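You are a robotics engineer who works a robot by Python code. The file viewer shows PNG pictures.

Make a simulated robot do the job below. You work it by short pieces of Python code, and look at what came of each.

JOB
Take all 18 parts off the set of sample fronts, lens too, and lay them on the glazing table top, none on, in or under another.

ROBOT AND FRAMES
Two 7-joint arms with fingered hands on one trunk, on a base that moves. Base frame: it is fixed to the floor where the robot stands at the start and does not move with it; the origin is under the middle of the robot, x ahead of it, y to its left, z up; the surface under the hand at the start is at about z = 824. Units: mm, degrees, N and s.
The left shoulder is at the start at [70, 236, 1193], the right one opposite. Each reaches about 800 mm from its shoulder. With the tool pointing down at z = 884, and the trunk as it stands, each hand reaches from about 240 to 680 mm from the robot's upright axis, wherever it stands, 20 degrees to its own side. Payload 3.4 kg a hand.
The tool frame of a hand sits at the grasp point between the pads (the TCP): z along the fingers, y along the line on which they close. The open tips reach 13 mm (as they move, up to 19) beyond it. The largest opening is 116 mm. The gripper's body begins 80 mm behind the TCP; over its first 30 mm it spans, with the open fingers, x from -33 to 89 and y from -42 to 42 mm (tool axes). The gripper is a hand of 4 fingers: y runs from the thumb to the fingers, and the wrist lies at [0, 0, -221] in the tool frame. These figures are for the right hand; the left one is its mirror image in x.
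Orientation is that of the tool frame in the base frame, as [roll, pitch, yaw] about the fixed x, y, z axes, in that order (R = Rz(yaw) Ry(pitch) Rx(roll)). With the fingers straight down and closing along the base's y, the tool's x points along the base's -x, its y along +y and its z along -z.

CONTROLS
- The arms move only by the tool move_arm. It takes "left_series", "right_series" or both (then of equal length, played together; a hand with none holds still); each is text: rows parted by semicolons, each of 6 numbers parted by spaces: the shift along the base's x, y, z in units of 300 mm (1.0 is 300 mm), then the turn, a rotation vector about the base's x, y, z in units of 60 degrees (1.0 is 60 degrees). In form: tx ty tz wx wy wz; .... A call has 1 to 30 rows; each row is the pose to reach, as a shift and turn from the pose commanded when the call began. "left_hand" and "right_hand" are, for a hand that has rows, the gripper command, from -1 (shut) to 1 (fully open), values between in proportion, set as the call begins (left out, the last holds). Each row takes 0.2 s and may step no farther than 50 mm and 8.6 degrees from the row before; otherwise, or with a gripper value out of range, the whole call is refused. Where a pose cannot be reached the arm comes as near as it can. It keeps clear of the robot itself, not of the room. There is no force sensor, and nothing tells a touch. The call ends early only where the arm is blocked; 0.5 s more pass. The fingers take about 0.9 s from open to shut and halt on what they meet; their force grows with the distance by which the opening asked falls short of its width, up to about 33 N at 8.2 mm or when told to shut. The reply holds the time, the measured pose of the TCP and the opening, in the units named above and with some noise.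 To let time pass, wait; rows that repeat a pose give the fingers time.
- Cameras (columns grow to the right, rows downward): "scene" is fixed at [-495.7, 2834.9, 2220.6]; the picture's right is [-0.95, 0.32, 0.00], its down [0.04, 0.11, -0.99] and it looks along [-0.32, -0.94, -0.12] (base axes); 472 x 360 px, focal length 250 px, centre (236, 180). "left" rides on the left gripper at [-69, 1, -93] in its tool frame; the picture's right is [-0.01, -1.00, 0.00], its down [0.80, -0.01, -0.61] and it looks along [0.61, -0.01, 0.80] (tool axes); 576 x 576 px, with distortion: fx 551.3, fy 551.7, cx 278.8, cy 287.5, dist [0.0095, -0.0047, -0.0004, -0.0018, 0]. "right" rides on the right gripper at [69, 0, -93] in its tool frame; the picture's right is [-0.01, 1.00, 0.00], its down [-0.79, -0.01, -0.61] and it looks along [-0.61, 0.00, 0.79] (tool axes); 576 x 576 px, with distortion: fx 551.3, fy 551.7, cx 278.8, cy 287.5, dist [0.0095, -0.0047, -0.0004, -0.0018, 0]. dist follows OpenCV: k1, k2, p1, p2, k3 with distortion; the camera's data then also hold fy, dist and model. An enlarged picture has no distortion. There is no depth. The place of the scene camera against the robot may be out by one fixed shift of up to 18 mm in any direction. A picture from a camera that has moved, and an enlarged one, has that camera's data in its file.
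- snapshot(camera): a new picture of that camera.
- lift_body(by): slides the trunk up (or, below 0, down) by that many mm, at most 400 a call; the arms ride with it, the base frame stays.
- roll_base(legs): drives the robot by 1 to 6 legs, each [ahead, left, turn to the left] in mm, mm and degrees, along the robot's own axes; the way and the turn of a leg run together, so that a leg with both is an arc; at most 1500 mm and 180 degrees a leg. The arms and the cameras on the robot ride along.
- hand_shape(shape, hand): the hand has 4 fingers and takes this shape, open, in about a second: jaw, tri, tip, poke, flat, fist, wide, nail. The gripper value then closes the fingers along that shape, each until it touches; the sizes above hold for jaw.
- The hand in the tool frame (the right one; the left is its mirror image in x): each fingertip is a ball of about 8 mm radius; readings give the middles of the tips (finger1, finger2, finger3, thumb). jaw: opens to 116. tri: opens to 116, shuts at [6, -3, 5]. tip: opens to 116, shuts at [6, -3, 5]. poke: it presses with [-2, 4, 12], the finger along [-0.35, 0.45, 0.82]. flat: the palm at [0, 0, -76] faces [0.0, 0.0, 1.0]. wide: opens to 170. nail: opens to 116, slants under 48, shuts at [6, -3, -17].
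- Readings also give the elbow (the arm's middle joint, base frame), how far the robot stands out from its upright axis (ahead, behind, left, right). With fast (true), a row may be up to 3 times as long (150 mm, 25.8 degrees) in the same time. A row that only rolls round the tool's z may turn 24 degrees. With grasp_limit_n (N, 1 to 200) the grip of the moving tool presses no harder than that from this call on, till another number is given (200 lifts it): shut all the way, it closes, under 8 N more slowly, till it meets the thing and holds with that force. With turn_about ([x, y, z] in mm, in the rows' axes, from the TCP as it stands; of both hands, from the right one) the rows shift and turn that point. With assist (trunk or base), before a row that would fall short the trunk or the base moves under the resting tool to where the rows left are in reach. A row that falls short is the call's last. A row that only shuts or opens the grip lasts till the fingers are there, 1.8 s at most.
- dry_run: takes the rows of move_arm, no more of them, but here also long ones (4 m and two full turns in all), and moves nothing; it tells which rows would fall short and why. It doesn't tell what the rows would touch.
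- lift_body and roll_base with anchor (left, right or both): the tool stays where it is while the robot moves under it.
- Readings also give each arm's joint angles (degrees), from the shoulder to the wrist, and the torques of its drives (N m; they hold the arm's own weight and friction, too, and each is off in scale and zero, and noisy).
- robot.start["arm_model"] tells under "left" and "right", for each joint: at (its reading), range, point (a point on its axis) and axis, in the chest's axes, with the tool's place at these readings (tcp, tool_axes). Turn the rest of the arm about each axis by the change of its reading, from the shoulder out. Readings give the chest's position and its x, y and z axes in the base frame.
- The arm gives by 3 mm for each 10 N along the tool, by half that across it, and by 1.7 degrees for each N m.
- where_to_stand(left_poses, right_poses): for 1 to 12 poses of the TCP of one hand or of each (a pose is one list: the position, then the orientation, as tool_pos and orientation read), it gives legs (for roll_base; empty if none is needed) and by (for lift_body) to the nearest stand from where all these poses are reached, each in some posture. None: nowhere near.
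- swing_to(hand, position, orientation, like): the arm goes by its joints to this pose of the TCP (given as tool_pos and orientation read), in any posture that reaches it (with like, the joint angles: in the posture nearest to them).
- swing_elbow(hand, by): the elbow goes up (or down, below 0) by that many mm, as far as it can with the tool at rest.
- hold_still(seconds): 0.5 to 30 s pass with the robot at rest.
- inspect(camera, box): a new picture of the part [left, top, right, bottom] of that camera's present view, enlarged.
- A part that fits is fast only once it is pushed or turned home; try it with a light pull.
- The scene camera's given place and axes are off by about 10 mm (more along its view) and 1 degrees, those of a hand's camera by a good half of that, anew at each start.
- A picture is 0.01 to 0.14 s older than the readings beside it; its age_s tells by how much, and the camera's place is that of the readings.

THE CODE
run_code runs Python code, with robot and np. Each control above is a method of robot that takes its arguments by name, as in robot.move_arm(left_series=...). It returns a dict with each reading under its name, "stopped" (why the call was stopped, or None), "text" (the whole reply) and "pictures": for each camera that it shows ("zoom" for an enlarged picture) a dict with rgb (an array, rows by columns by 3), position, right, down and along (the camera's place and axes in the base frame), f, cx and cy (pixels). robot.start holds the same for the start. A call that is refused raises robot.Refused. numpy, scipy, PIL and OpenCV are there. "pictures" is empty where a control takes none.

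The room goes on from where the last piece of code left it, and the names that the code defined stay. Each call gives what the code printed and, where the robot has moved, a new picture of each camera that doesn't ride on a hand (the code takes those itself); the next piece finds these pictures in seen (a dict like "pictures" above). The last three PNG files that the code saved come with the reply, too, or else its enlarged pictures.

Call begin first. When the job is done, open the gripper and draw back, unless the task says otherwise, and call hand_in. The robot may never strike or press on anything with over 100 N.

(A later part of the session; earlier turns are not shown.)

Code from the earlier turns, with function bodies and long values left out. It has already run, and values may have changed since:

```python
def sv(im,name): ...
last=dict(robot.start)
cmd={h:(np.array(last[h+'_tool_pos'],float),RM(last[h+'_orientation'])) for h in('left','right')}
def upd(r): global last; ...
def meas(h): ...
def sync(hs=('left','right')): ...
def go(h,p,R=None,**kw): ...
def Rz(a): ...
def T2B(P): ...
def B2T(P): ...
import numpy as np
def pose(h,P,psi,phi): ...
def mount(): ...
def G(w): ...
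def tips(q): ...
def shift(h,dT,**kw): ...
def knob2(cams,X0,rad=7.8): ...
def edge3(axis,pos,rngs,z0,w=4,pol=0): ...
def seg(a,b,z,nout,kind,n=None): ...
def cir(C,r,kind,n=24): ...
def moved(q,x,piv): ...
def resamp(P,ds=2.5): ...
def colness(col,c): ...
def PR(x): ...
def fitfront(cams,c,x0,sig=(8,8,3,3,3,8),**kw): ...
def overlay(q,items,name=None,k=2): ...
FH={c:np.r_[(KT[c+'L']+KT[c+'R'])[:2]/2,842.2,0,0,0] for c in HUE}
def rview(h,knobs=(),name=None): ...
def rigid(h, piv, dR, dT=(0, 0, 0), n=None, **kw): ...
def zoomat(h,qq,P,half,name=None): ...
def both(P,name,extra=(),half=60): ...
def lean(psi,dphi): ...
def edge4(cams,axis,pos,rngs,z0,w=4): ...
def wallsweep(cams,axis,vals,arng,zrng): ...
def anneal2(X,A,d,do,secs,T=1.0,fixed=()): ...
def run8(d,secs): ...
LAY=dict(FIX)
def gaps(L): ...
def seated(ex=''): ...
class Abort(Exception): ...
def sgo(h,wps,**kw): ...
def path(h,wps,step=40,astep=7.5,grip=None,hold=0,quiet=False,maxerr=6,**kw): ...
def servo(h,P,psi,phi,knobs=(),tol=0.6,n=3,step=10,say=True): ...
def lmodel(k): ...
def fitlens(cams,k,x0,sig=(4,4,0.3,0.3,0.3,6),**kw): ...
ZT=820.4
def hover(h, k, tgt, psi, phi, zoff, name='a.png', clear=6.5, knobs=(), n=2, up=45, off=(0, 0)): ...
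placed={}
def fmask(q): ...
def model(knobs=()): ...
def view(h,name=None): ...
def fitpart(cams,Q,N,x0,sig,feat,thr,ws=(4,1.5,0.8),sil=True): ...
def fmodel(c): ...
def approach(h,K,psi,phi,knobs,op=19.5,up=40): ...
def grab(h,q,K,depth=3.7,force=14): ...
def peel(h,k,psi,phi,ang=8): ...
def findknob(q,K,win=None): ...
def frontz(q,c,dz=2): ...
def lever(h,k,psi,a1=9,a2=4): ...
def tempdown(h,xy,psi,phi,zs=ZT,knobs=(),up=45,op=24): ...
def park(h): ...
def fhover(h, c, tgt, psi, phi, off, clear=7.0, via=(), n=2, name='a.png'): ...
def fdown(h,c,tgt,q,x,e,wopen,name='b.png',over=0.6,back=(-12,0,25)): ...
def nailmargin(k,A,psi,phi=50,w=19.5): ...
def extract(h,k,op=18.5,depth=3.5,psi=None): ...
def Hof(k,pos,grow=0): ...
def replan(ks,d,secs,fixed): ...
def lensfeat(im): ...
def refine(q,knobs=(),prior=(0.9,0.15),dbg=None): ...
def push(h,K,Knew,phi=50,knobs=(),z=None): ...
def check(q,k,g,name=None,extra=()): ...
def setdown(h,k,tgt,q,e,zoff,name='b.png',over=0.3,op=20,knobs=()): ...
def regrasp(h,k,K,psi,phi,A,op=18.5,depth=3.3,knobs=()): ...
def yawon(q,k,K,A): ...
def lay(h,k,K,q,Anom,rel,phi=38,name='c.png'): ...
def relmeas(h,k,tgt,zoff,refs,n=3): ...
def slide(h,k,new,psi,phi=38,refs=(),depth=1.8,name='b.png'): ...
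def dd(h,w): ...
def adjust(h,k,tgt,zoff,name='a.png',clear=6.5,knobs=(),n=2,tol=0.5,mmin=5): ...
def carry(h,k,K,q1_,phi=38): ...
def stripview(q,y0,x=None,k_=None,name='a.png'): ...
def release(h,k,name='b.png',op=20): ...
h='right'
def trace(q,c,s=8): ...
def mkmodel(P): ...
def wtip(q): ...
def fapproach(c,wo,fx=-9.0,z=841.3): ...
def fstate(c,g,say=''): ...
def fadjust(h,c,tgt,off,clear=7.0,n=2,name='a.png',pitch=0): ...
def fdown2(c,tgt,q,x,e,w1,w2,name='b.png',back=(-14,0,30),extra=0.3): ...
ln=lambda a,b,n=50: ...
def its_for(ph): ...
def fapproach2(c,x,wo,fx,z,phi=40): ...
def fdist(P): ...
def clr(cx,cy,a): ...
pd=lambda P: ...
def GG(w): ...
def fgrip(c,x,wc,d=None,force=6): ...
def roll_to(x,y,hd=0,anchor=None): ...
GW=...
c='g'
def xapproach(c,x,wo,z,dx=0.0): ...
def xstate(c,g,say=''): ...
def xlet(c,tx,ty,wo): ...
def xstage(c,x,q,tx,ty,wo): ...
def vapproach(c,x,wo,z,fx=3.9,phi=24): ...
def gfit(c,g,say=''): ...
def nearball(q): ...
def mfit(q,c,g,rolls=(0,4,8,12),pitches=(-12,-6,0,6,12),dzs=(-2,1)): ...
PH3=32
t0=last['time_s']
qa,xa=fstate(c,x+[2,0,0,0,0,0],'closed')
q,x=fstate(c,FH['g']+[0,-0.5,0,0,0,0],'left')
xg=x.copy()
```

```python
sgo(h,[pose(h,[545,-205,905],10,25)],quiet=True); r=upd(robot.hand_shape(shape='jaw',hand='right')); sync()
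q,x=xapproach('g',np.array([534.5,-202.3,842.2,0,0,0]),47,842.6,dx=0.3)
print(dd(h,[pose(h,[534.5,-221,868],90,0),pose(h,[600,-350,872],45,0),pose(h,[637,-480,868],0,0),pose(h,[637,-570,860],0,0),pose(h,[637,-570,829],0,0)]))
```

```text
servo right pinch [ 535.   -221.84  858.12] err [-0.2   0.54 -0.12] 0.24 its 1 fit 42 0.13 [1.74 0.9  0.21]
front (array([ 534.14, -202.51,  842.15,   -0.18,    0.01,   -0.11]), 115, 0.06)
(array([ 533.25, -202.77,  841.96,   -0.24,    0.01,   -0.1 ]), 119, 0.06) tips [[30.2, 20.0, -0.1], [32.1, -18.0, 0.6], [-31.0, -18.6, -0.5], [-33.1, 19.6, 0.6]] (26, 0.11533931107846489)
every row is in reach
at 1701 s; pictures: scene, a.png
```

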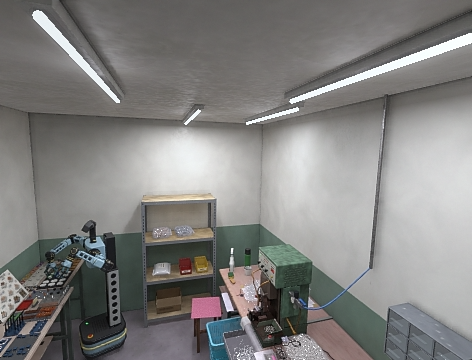

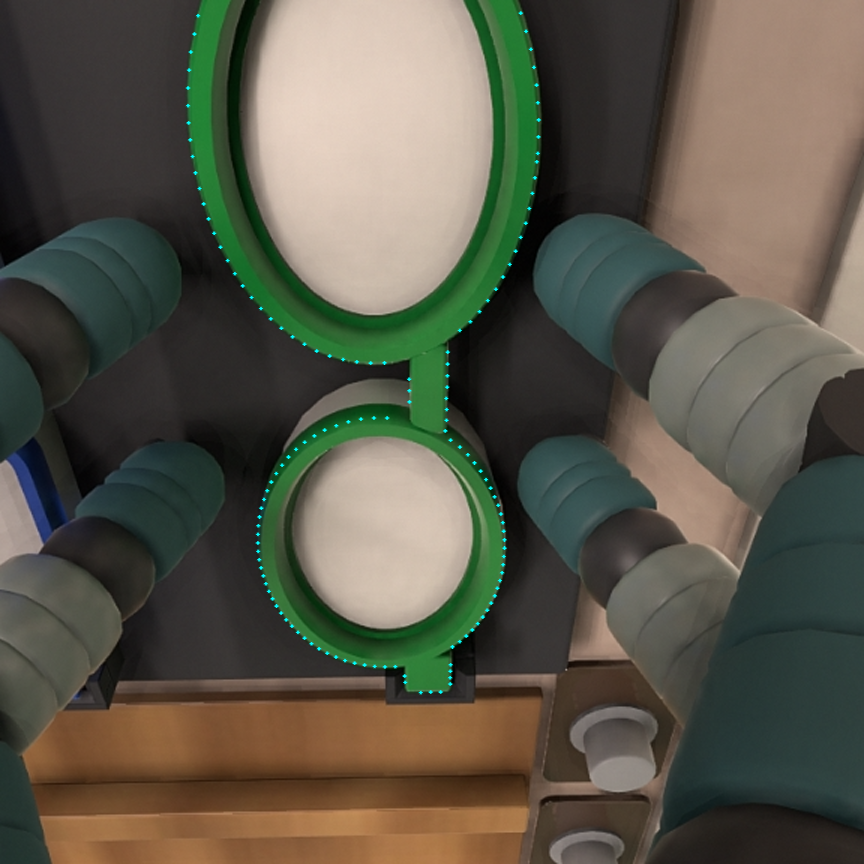

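```python
shift(h,[0.8,0,-0.7],step=1.5,hold=1)
go(h,cmd[h][0],grip=G(26),grasp_limit_n=6,hold=1,quiet=True); qa,xa=xstate(c,x,'closed')
shift(h,[0,0,8],step=1.5,hold=1); q,x=xstate(c,xa+[0,0,7,0,0,0],'up8')
if x[2]>847 and abs(x[3])<3 and abs(x[4])<3:
    off=x[:3]-q['pinch']; shift(h,[0,0,18],step=5)
    sgo(h,[pose(h,[600,-350,872],45,0),pose(h,[637,-500,868],0,0)],step=15,astep=4,quiet=True)
    q,x=xstate(c,np.r_[view(h)['pinch']+Rz(-90)@off,0,0,-90],'near corner'); print(B2T(np.array(last['right_elbow'])),last['right_joint angles'],last['stands out'],q['fit'][:2])
overlay(q,[(fmodel(c)[0],x)],'a.png',k=1.5);
```

```text
closed (array([ 531.9 , -203.92,  841.55,   -0.22,    0.28,    0.15]), 96, 0.06) tips [[25.5, 19.3, 0.2], [25.2, -18.8, -0.4], [-22.7, -18.1, -0.1], [-23.0, 19.0, -0.5]] pinch [ 533.07 -222.58  841.43]
up8 (array([ 533.72, -203.63,  850.27,   -0.45,   -0.04,    0.15]), 97, 0.05) tips [[25.7, 19.4, 0.3], [25.3, -18.6, 0.1], [-22.6, -18.0, -0.0], [-22.8, 19.1, -0.3]] pinch [ 535.03 -222.14  850.21]
near corner (array([ 654.06, -499.25,  868.41,   -0.58,    0.03,  -89.18]), 93, 0.05) tips [[19.5, -24.2, 1.2], [-18.3, -25.6, 0.4], [-18.0, 22.3, 0.3], [19.1, 22.8, -0.2]] pinch [ 635.65 -500.82  868.63]
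[ 350.94 -492.07 1137.5 ] [85.1, 78.4, -94.5, 62.4, -86.6, 81.2, -86.2] [527.0, 263.0, 572.0, 677.0] (14, 0.4731171036849823)
at 1714 s; pictures: scene, a.png
```

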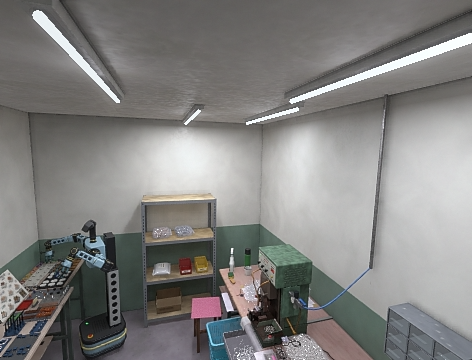

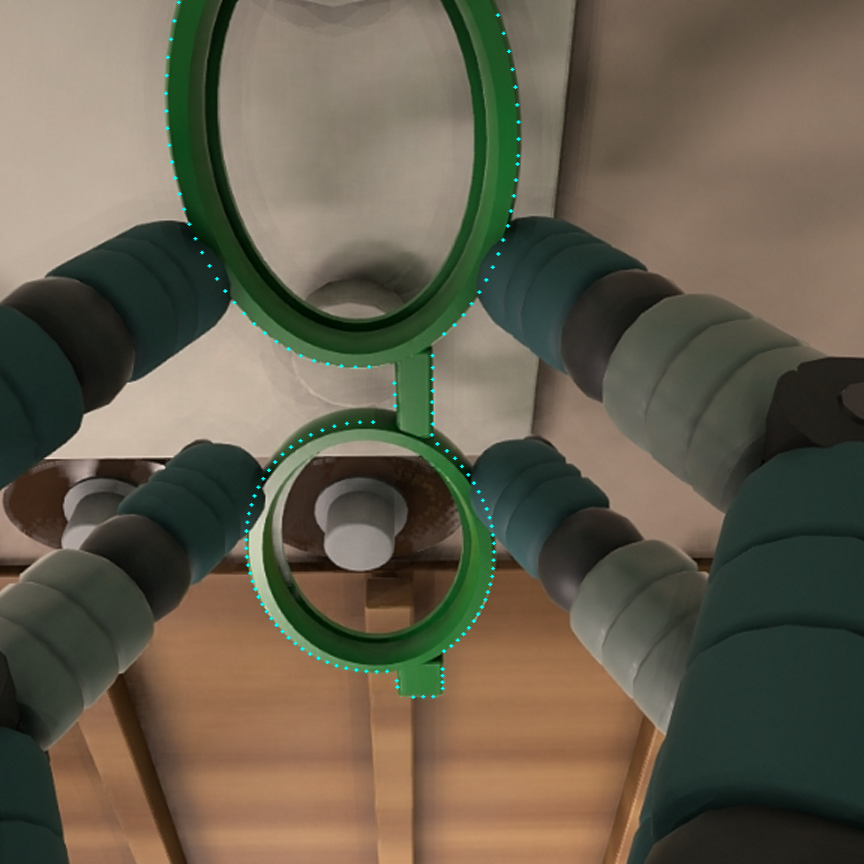

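```python
off=x[:3]-q['pinch']; P=np.array([656.5,-569.5,0])-off; P[2]=856
sgo(h,[pose(h,P+[0,0,10],-0.8,0)],step=8,quiet=True); P[2]=838; sgo(h,[pose(h,P,-0.8,0)],step=4,hold=1,quiet=True)
q,x=xstate(c,np.r_[view(h)['pinch']+off,0,0,-90],'hover'); print(B2T(np.array(last['right_elbow'])),last['right_joint angles'],q['fit'][:3],B2T(meas(h)[0])-B2T(cmd[h][0]))
Wb=np.vstack([ln([607.6,-533.4,824.7],[743,-533.4,824.7]),ln([607.6,-533.4,824.7],[607.6,-480,824.7],20),ln([570.2,-500,824.3],[570.2,-620,824.3],40)])
overlay(q,[(fmodel(c)[0],x),(Wb,np.zeros(6))],'a.png',k=1.5);
```

```text
hover (array([ 653.53, -572.15,  839.32,   -0.04,    0.11,  -89.98]), 95, 0.06) tips [[18.9, -25.4, -0.0], [-18.8, -25.1, 0.0], [-17.8, 22.7, -0.0], [19.3, 22.6, -0.4]] pinch [ 634.96 -573.3   839.23]
[ 367.89 -475.85 1122.8 ] [78.2, 72.6, -93.4, 39.7, -80.8, 77.6, -102.7] (0, 0, array([0., 0., 0., 0., 0., 0.])) [-1.63 -0.74  0.8 ]
at 1720 s; pictures: scene, a.png
```

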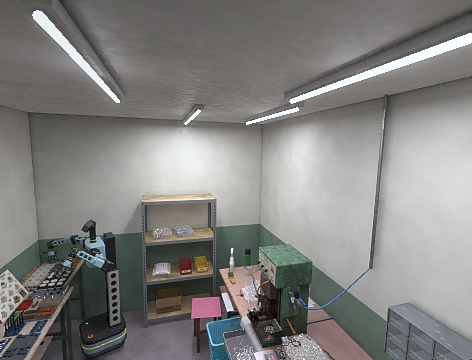

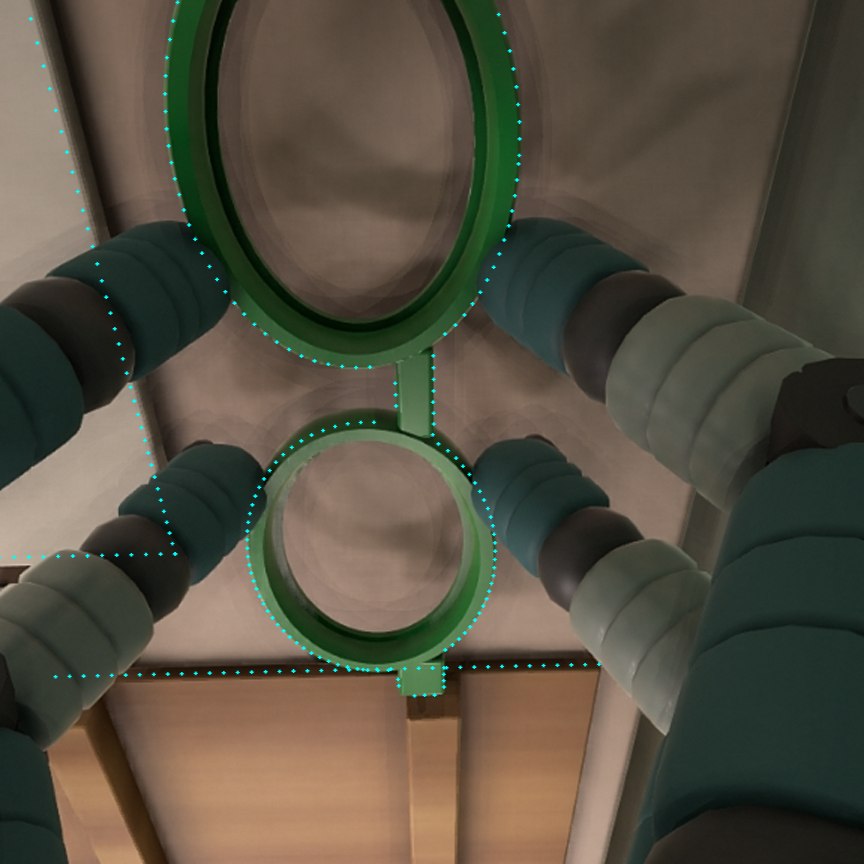

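```python
shift(h,[0,0,829.6-q['pinch'][2]],step=1.5,hold=1); qa,xa=xstate(c,x-[0,0,9.5,0,0,0],'down')
go(h,cmd[h][0],grip=G(35),hold=1,quiet=True); go(h,cmd[h][0],grip=G(42),hold=1,quiet=True); shift(h,[0,0,12],step=3); shift(h,[0,12,30],step=10)
q,x=xstate(c,np.r_[x[:2],824.6,0,0,-90],'left'); print(q['fit'][:3]); sv(np.hstack([overlay(qa,[(fmodel(c)[0],xa)],k=1.5),overlay(q,[(fmodel(c)[0],x)],k=1.5)]),'a.png')
```

```text
down (array([ 655.25, -571.55,  829.21,   -0.16,    0.29,  -90.03]), 95, 0.05) tips [[19.0, -25.4, 0.2], [-18.7, -25.1, 0.4], [-17.7, 22.8, 0.4], [19.4, 22.7, -0.0]] pinch [ 636.78 -572.68  829.48]
left (array([ 654.95, -570.54,  822.83,   -0.43,    0.  ,  -89.67]), 103, 0.04) tips [[18.7, -20.2, 46.7], [-19.7, -20.2, 45.2], [-18.3, 38.3, 45.8], [18.4, 37.8, 46.2]] pinch [ 636.1  -561.24  869.66]
(11, 0.26650956593682307, array([ 0.86,  0.36, -0.84, -0.  , -0.02,  0.01]))
at 1727 s; pictures: scene, a.png
```

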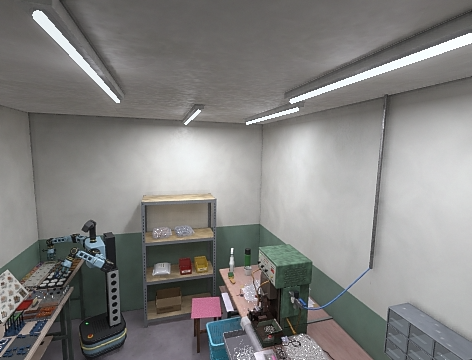

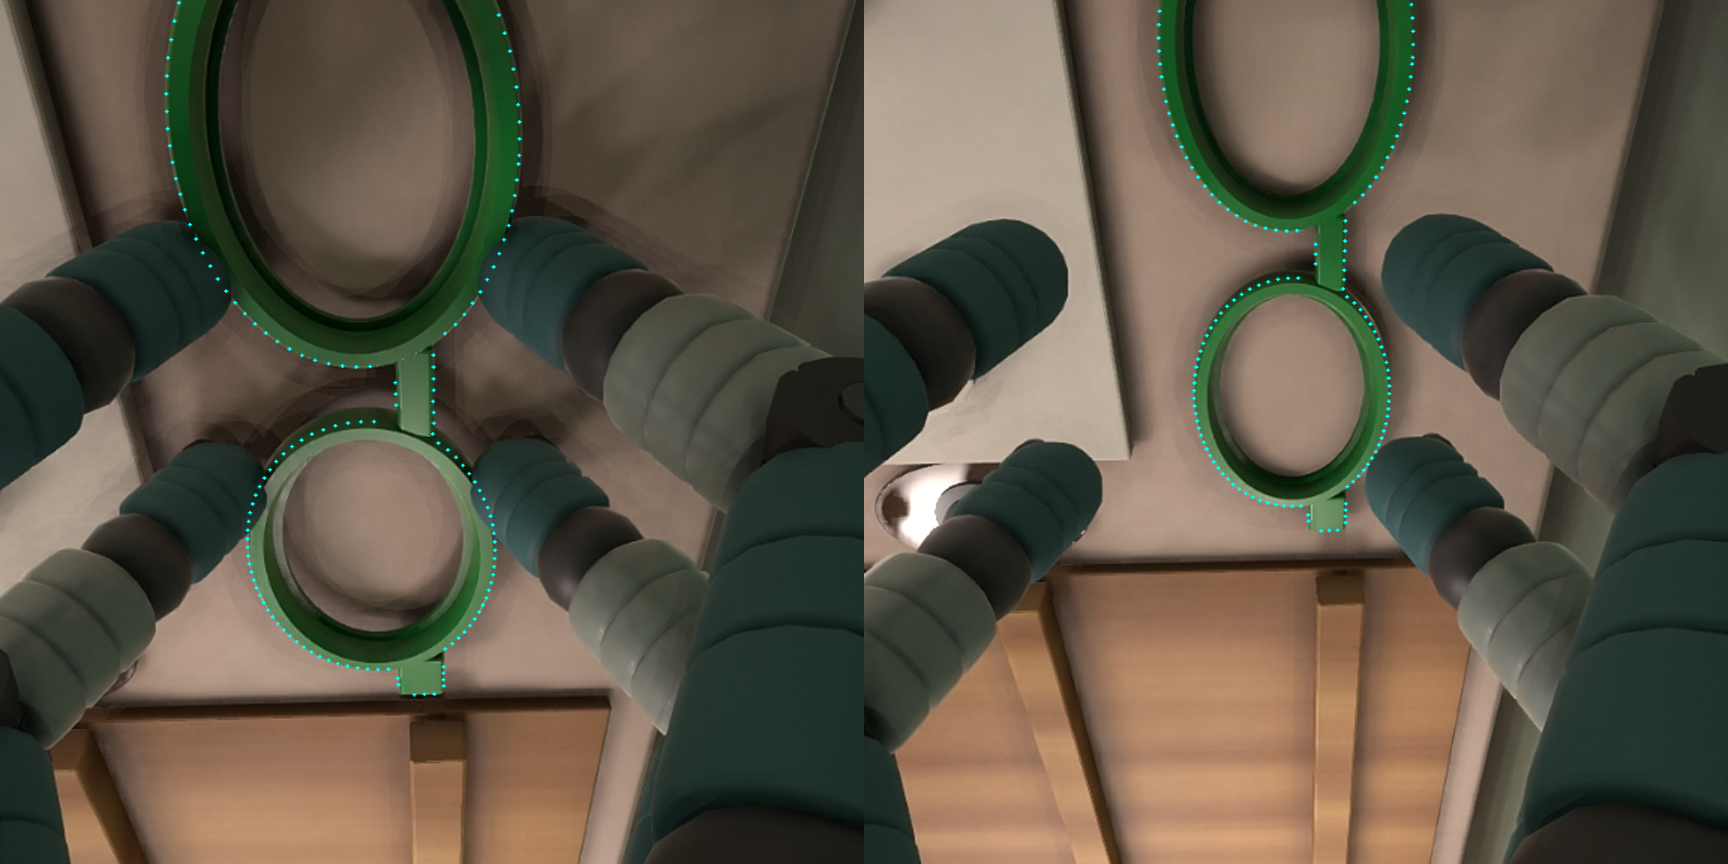

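```python
sgo(h,[pose(h,[645,-500,885],-10,10),pose(h,[655,-490,890],-90,40)],grip=G(80),step=20,quiet=True)
sgo(h,[pose(h,[656,-541,862],-90,40)],step=12,hold=1,quiet=True); q,x=fstate(c,np.array([656,-570.5,824.6,0,0,-89.7]),'look'); print(q['fit'][:3],q['pinch'],last['right_joint angles'],B2T(np.array(last['right_elbow'])))
overlay(q,[(fmodel(c)[0],x),(Wb,np.zeros(6)),(ln([570,-631.8,ZT],[760,-631.8,ZT]),np.zeros(6))],'a.png',k=1.5);
```

```text
look front (array([ 656.42, -569.39,  824.1 ,    0.4 ,    0.28,  -89.62]), 112, 0.05) off [ 27.62   0.72 -38.57] tips rel  [[-27.3, -48.2, 37.5], [-26.7, 47.4, 38.2]]
(60, 0.22846268017741958, array([ 0.31,  0.32,  1.75,  0.1 , -0.02, -0.02])) [ 655.52 -541.78  862.67] [78.3, 73.3, -93.9, 71.6, -126.0, 89.6, 24.0] [ 363.46 -477.46 1128.3 ]
at 1732 s; pictures: scene, a.png
```

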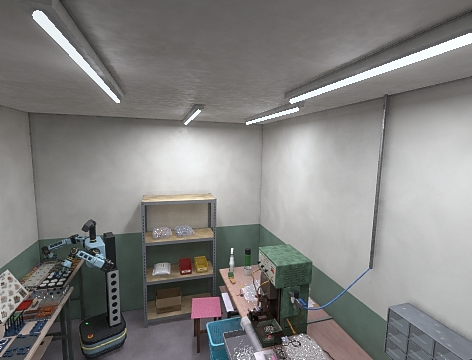

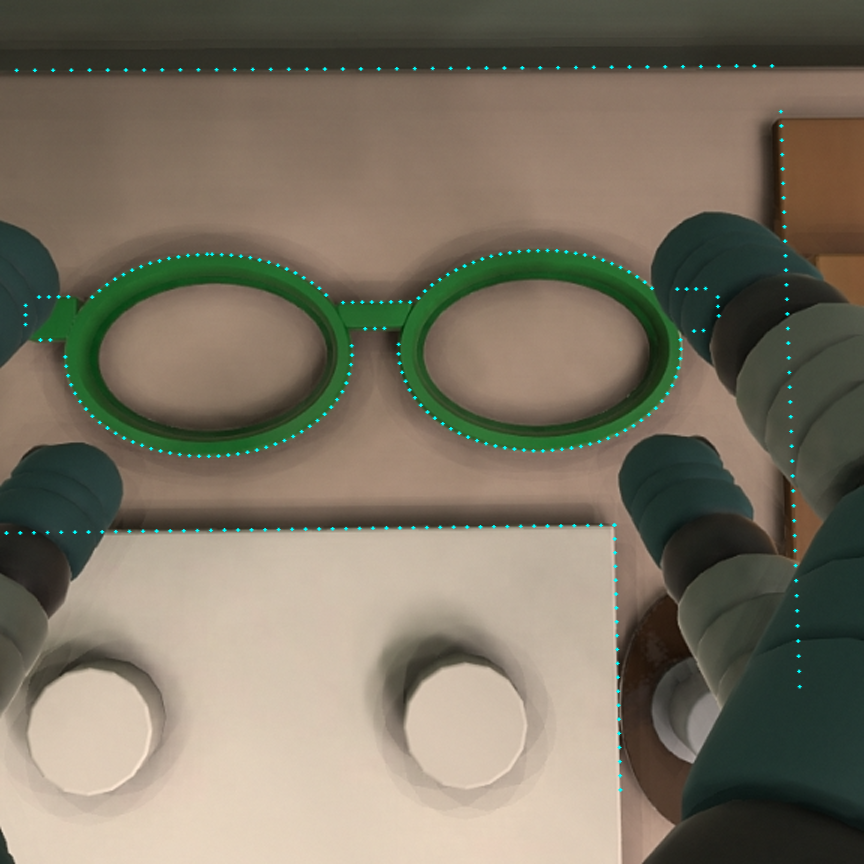

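```python
shift(h,[0.5,0,-22],step=6,hold=1); q,x=fstate(c,x,'low'); tz=wtip(q)[:,2].mean()-x[2]+824.6
shift(h,[0,0,831.5-tz],step=2); shift(h,[0,-3,-2.0],step=1.2,hold=1); qa,xa=fstate(c,x+[0,-1.5,0,0,0,0],'touch')
shift(h,[0,-13,0],step=2,hold=1); q,x=fstate(c,xa+[0,-12.5,0,0,0,0],'pushed'); print(q['fit'][:2])
sv(np.hstack([overlay(qa,[(fmodel(c)[0],xa)],k=1.5),overlay(q,[(fmodel(c)[0],x)],k=1.5)]),'a.png')
```

```text
low front (array([ 656.38, -569.44,  824.07,    0.32,   -0.3 ,  -89.64]), 96, 0.06) off [ 28.47   0.63 -16.99] tips rel  [[-28.2, -48.1, 15.9], [-27.5, 47.5, 16.6]]
touch front (array([ 656.4 , -570.59,  824.37,    0.23,   -0.86,  -90.24]), 82, 0.07) off [26.71  0.94 -5.58] tips rel  [[-25.9, -48.4, 4.6], [-26.3, 47.2, 5.1]]
pushed front (array([ 656.59, -583.89,  824.62,    0.18,   -0.9 ,  -89.93]), 83, 0.06) off [26.54  0.49 -5.66] tips rel  [[-26.0, -48.0, 4.7], [-25.8, 47.6, 5.2]]
(34, 0.12168629558469513)
at 1739 s; pictures: scene, a.png
```

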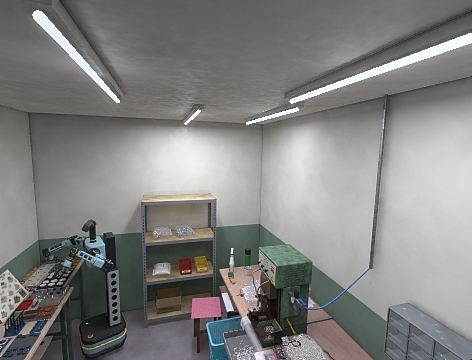

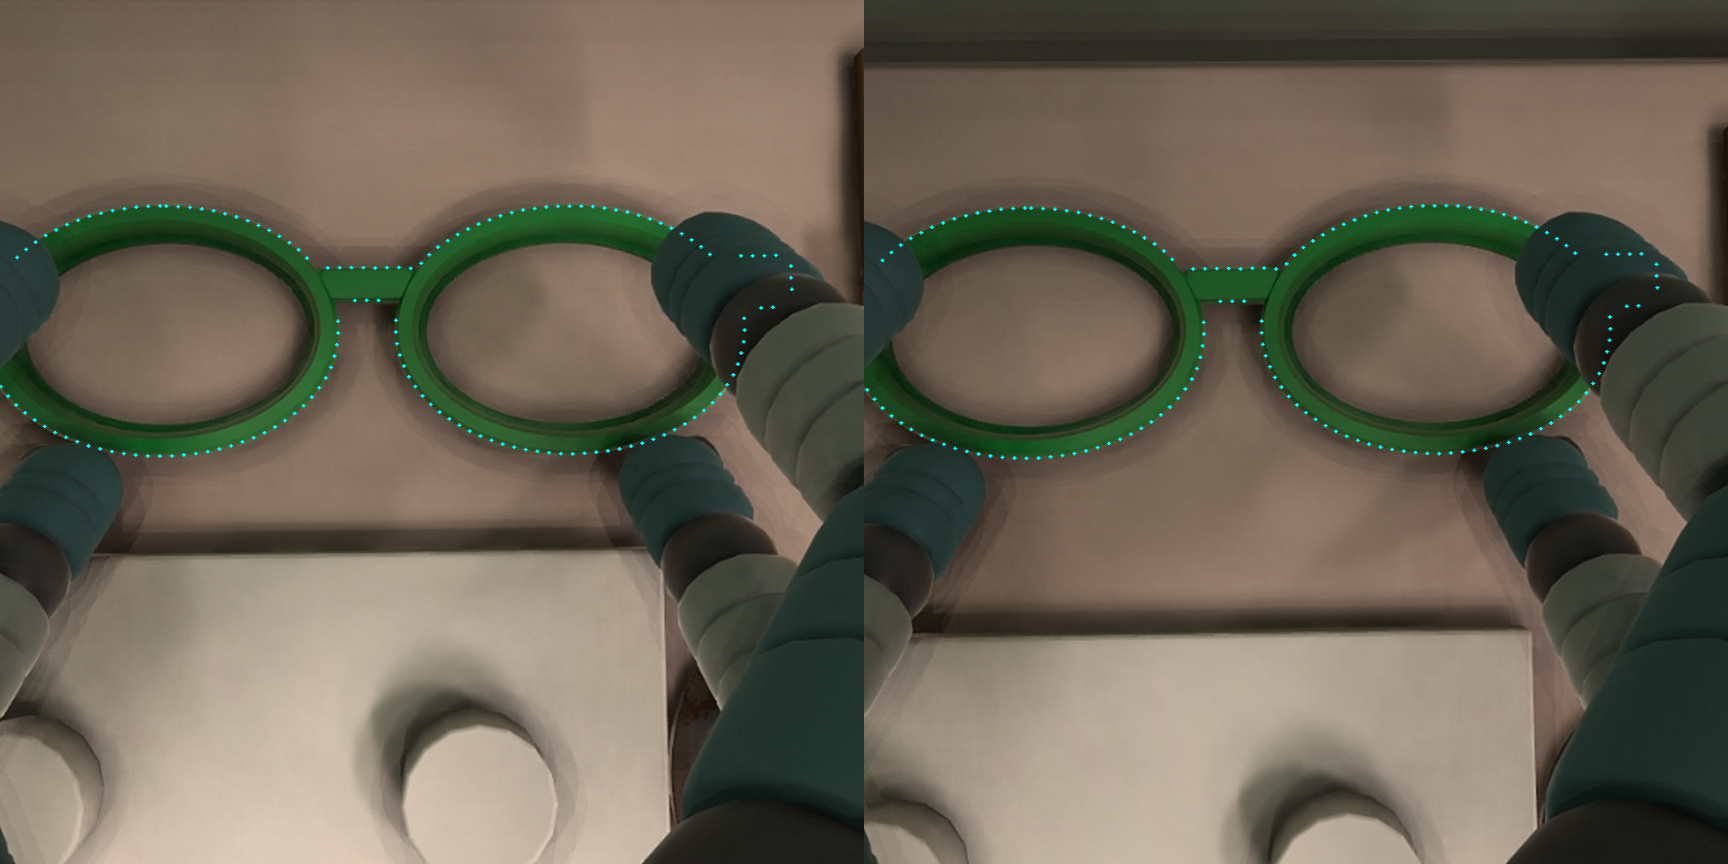

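```python
shift(h,[0,-18,0],step=2,hold=1); q,x=fstate(c,x+[0,-18,0,0,0,0],'pushed'); print(q['fit'][:2])
dy=float(np.clip(-606.3-x[1],-6,0)); shift(h,[0,dy,0],step=1.5,hold=1); q,x=fstate(c,x+[0,dy,0,0,0,0],'pushed')
shift(h,[0,4,3],step=2); shift(h,[0,12,40],step=10,grip=1); q,x=fstate(c,x,'left'); print(q['fit'][:2]); placed['g']=(x[0],x[1],x[5])
overlay(q,[(fmodel(c)[0],x),(ln([570,-631.8,ZT],[760,-631.8,ZT]),np.zeros(6))],'a.png',k=1.5);
```

```text
pushed front (array([ 656.08, -601.74,  823.91,    0.3 ,   -0.8 ,  -90.  ]), 83, 0.07) off [26.39  0.71 -5.89] tips rel  [[-25.8, -48.2, 4.8], [-25.8, 47.4, 5.5]]
(24, 0.17257617714318785)
pushed front (array([ 655.73, -607.21,  824.18,    0.26,   -1.53,  -89.91]), 86, 0.09) off [26.46  0.66 -5.79] tips rel  [[-25.9, -48.2, 4.8], [-25.8, 47.4, 5.4]]
left front (array([ 656.31, -607.05,  824.85,    0.36,   -1.16,  -89.88]), 115, 0.07) off [ 41.85   0.62 -47.49] tips rel  [[-41.6, -66.0, 46.8], [-41.2, 65.5, 46.3]]
(34, 0.21969939165670077)
at 1747 s; pictures: scene, a.png
```

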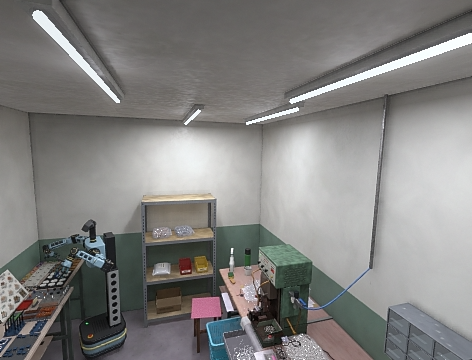

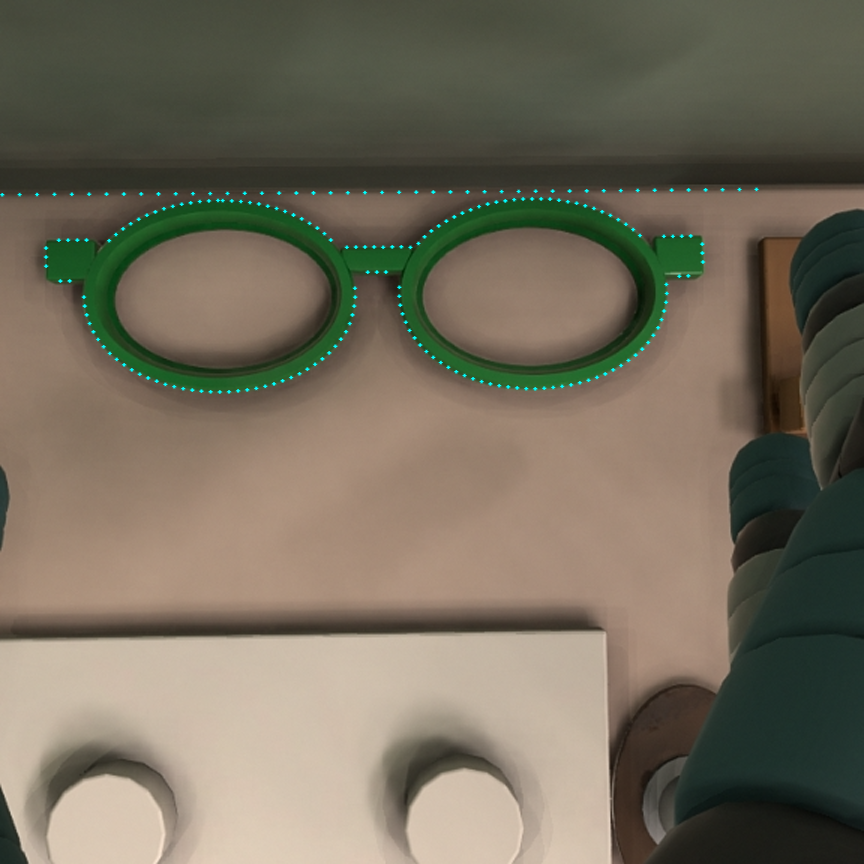

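```python
sgo(h,[pose(h,[655,-480,895],-80,35),pose(h,[600,-330,905],-10,15),pose(h,[500,-230,905],40,12)],step=25,quiet=True); print(B2T(np.array(last['right_elbow'])))
c='b'; q,x=xapproach('b',np.array([460.4,-202.5,842.2,0,0,0]),52,842.0,dx=-0.5); print(B2T(np.array(last['right_elbow'])))
```

```text
[ 320.2  -511.05 1144.6 ]
servo right pinch [ 459.11 -220.37  859.53] err [ 0.79 -1.13 -1.53] 0.24 its 2 fit 19 0.1 [ 0.    0.61 -0.72]
front (array([ 460.47, -201.92,  842.83,   -0.28,    0.02,    0.04]), 134, 0.05)
(array([ 460.42, -202.67,  842.05,   -0.44,    0.02,    0.07]), 137, 0.08) tips [[33.9, 19.2, -2.0], [33.6, -18.8, -1.2], [-34.1, -18.3, -2.7], [-35.0, 17.2, -2.0]] (21, 0.07204702674876198)
[ 357.13 -485.47 1120.7 ]
at 1760 s; pictures: scene, a.png
```

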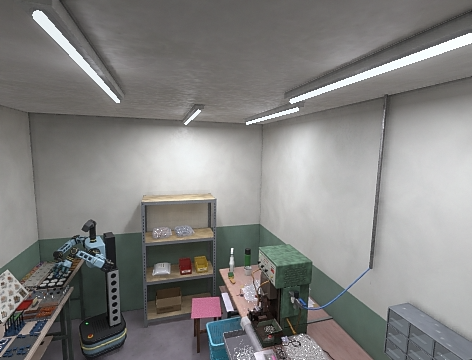

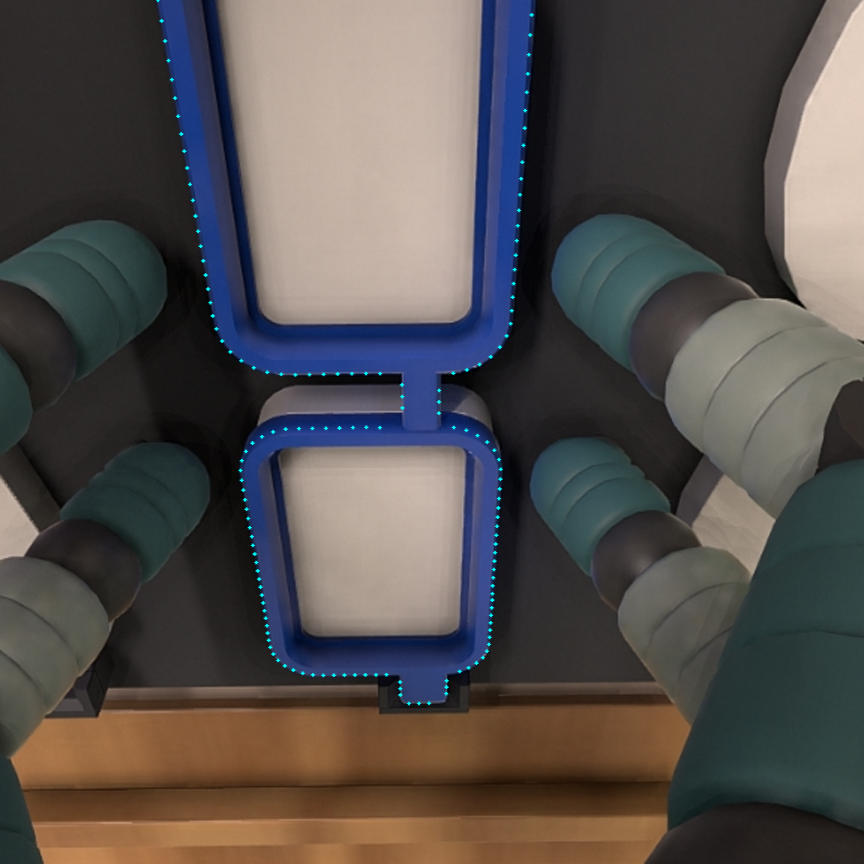

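```python
shift(h,[0,0,1.2],step=1.5,hold=1)
go(h,cmd[h][0],grip=G(31),grasp_limit_n=6,hold=1,quiet=True); qa,xa=xstate(c,x,'closed')
shift(h,[0,0,8],step=1.5,hold=1); q,x=xstate(c,xa+[0,0,7,0,0,0],'up8'); overlay(q,[(fmodel(c)[0],x)],'b.png',k=1.5)
if x[2]>847 and abs(x[3])<3 and abs(x[4])<3:
    shift(h,[0,0,16],step=5); q,xb=xstage('b',x,q,498.5,-29.6,47)
```

```text
closed (array([ 460.66, -202.48,  842.65,   -0.71,    0.03,   -0.26]), 102, 0.06) tips [[25.1, 19.3, -0.8], [25.4, -19.5, -0.5], [-25.9, -19.6, -0.9], [-26.1, 17.8, -1.8]] pinch [ 460.58 -221.76  841.22]
up8 (array([ 459.64, -201.93,  850.52,   -0.75,    0.04,   -0.25]), 102, 0.07) tips [[25.1, 19.3, -0.8], [25.4, -19.5, -0.5], [-25.9, -19.6, -0.9], [-26.1, 17.8, -1.8]] pinch [ 459.56 -221.19  849.13]
hover (array([497.64, -30.59, 855.33,  -0.31,   0.24,  -0.34]), 101, 0.05) tips [[25.0, 19.5, -0.8], [25.4, -19.3, -0.5], [-25.9, -19.4, -0.9], [-26.5, 18.5, -0.7]] pinch [497.51 -49.72 853.93]
down (array([497.99, -30.6 , 847.56,  -0.4 ,   0.19,  -0.22]), 101, 0.05) tips [[25.0, 19.6, -0.6], [25.4, -19.2, -0.3], [-25.9, -19.4, -0.8], [-26.5, 18.5, -0.6]] pinch [497.9  -49.61 846.32]
left (array([498.57, -30.65, 841.55,  -0.66,   0.14,  -0.18]), 130, 0.05) tips [[31.2, 19.5, 39.3], [30.6, -18.3, 40.2], [-31.0, -18.0, 40.0], [-31.5, 18.8, 40.0]] pinch [498.61 -49.02 880.98]
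at 1777 s; pictures: scene, b.png, a.png
```

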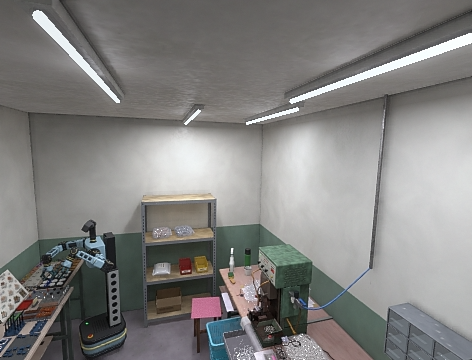

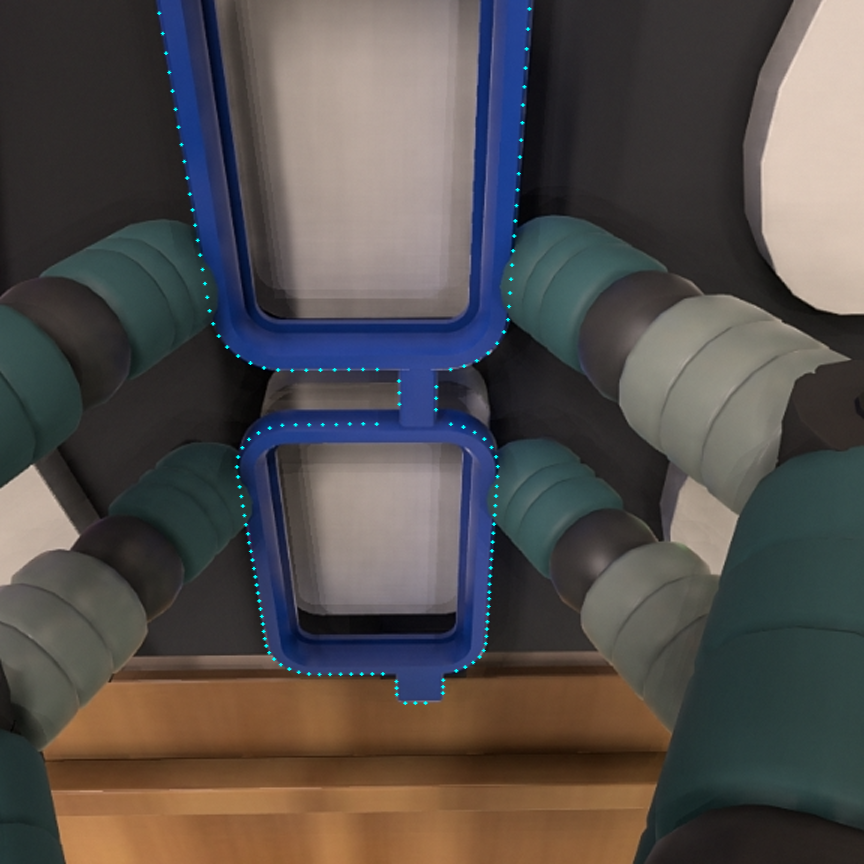

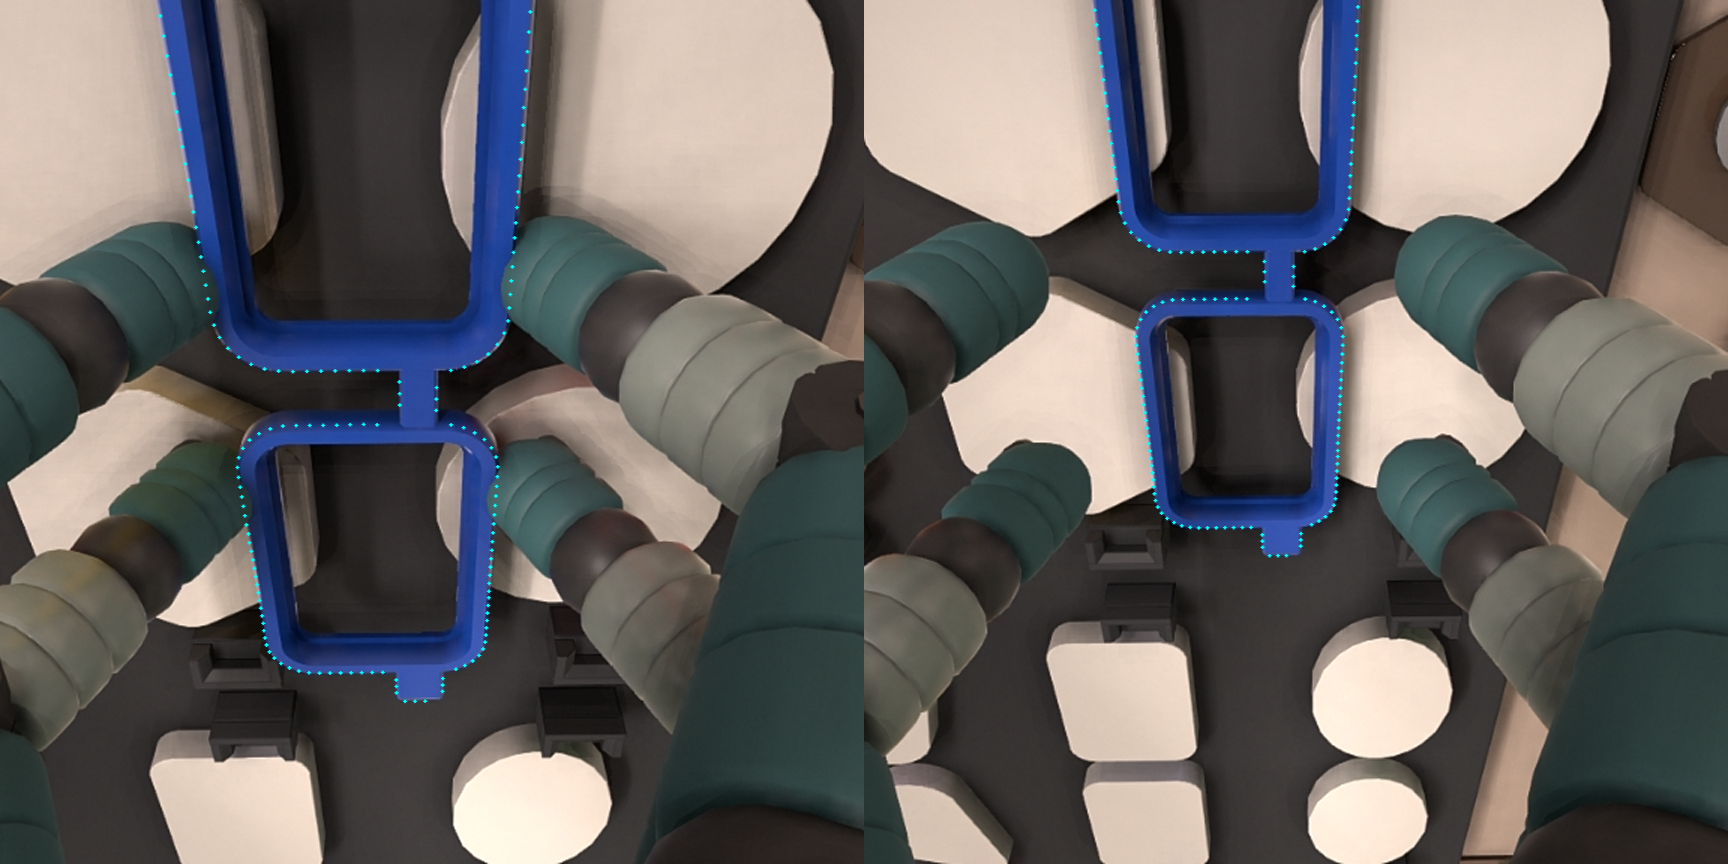

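```python
import inspect as _i
h='right'
LAY['b']=(656.5,-558.3,-90)
print(dd(h,[pose(h,[495,-45,915],45,20),pose(h,[490,-35,905],0,40)]))
r=sgo(h,[pose(h,[495,-45,915],45,20),pose(h,[490,-35,905],0,40)],quiet=True)
upd(robot.hand_shape(shape='wide',hand='right')); sync()
q=rview(h); print(q['pinch'],q['fit'][:2]); f=fitfront([q],'b',xb,sig=(3,3,1,0.5,0.5,2)); print(f)
overlay(q,[(fmodel('b')[0],f[0])],'a.png',k=1.5)
print(last['right_elbow'],last['right_shape'])
```

```text
every row is in reach
[488.3  -34.62 905.75] (111, 0.07795665098264155)
(array([498.62, -28.69, 842.33,  -0.01,   0.22,  -0.17]), 166, 0.07)
[427.9, -349.1, 1095.3] wide
at 1782 s; pictures: scene, a.png
```

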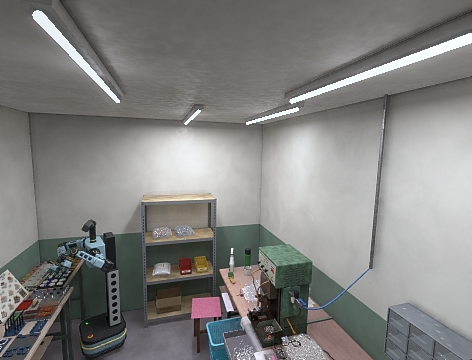

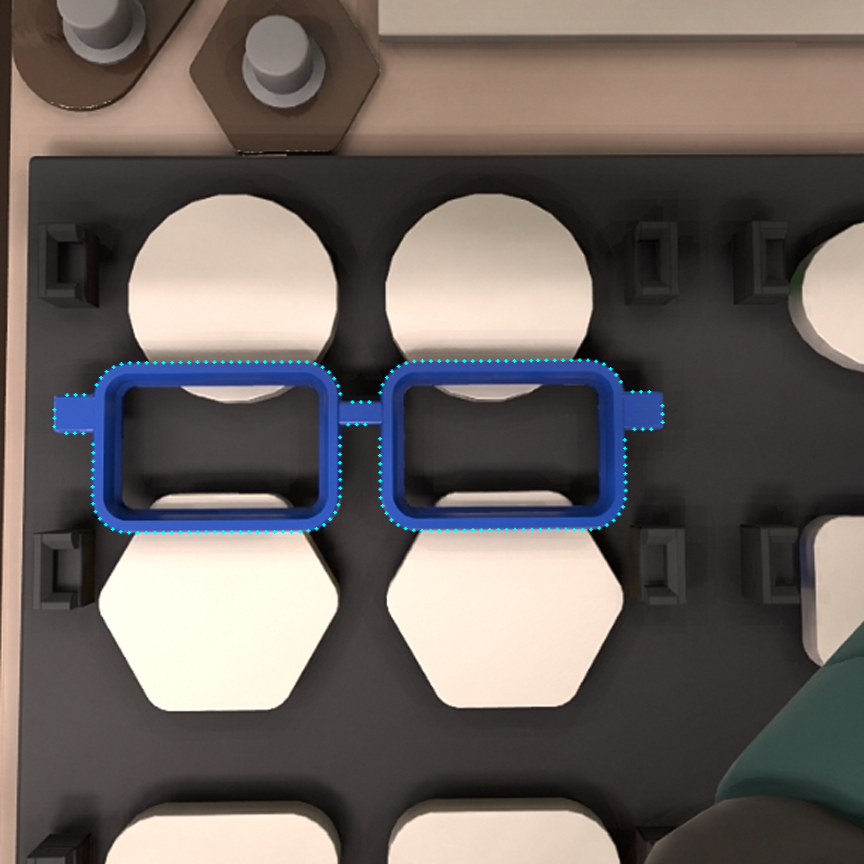

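```python
xb=f[0].copy(); xb[2]=841.6
P_=fmodel('b')[0]; print(P_.min(0),P_.max(0))
q,x=fapproach2('b',xb*[1,1,1,0,0,1],137,-4.2,839.5)
```

```text
[-20.74 -72.15   0.  ] [19.74 72.08  0.  ]
servo right pinch [493.89 -29.68 858.25] err [ 0.53  1.   -0.25] 0.17 its 2 fit 36 0.05 [-0.73 -0.   -0.34]
front (array([498.61, -30.09, 842.63,   0.06,   0.05,  -0.16]), 166, 0.07)
ready front (array([498.83, -30.02, 841.71,  -0.17,  -0.07,  -0.16]), 145, 0.05) off [3.81 0.12 2.94] tips rel  [[-7.2, -77.5, 0.8], [-7.9, 75.9, 1.4]]
pinch [495.02 -30.13 838.76] (30, 0.051239237310977945) tips [[ 491.39 -107.5   842.51]
 [ 491.17   45.91  843.11]]
at 1790 s; pictures: scene, a.png
```

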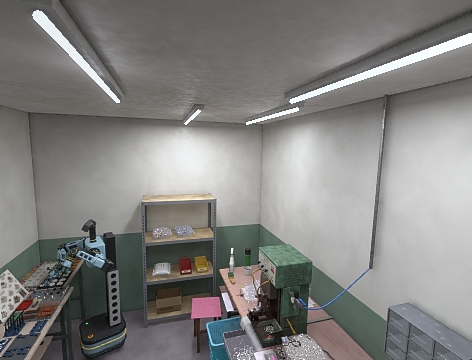

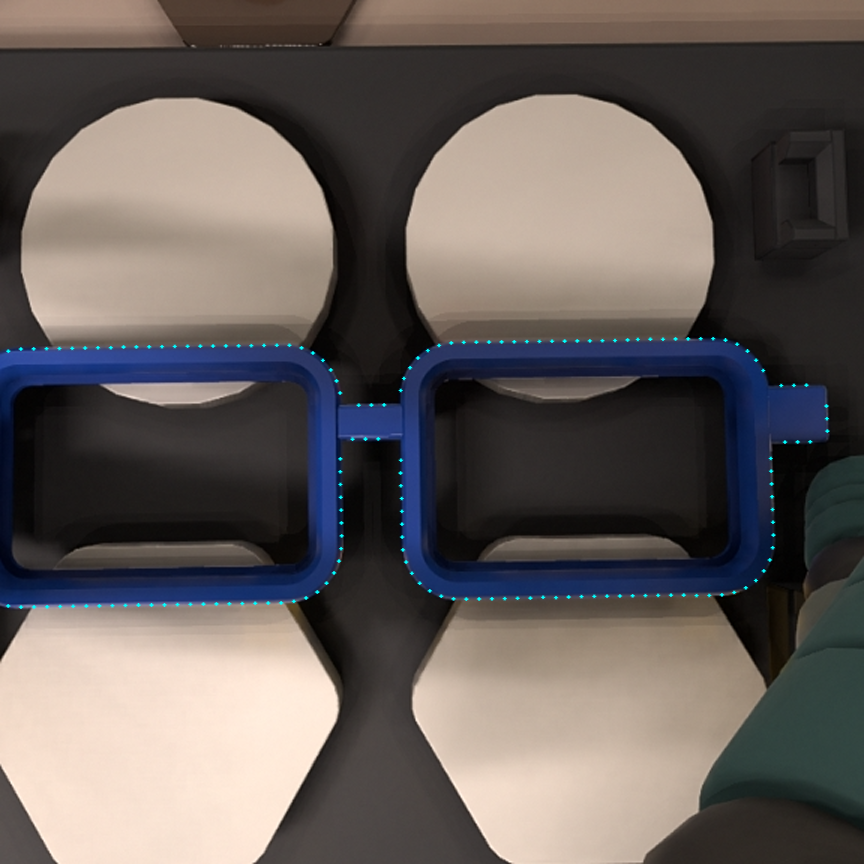

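```python
q,x=fgrip('b',x,113,d=[0.4,0.7,0],force=6.5)
print(last['right_opening'] if 'right_opening' in last else [k for k in last])
```

```text
closed front (array([498.84, -30.06, 842.22,  -0.  ,  -1.36,  -0.25]), 133, 0.05) off [4.48 0.37 1.86] tips rel  [[-5.1, -69.4, -0.4], [-4.7, 69.8, -0.8]]
up3 front (array([499.32, -28.66, 842.54,   0.33,  -1.55,  -0.11]), 136, 0.06) off [4.67 0.54 0.21] tips rel  [[-5.4, -68.5, 0.2], [-4.9, 68.3, 1.1]]
['stopped', 'text', 'time_s', 'left_tool_pos', 'left_orientation', 'left_grip_width', 'left_shape', 'left_fingertips', 'left_joint angles', 'left_joint torques', 'left_elbow', 'right_tool_pos', 'right_orientation', 'right_grip_width', 'right_shape', 'right_fingertips', 'right_joint angles', 'right_joint torques', 'right_elbow', 'trunk travel left (down, up)', 'robot x, y, heading', 'stands out', 'chest position', 'chest axes', 'pictures']
at 1794 s; pictures: scene, a.png
```

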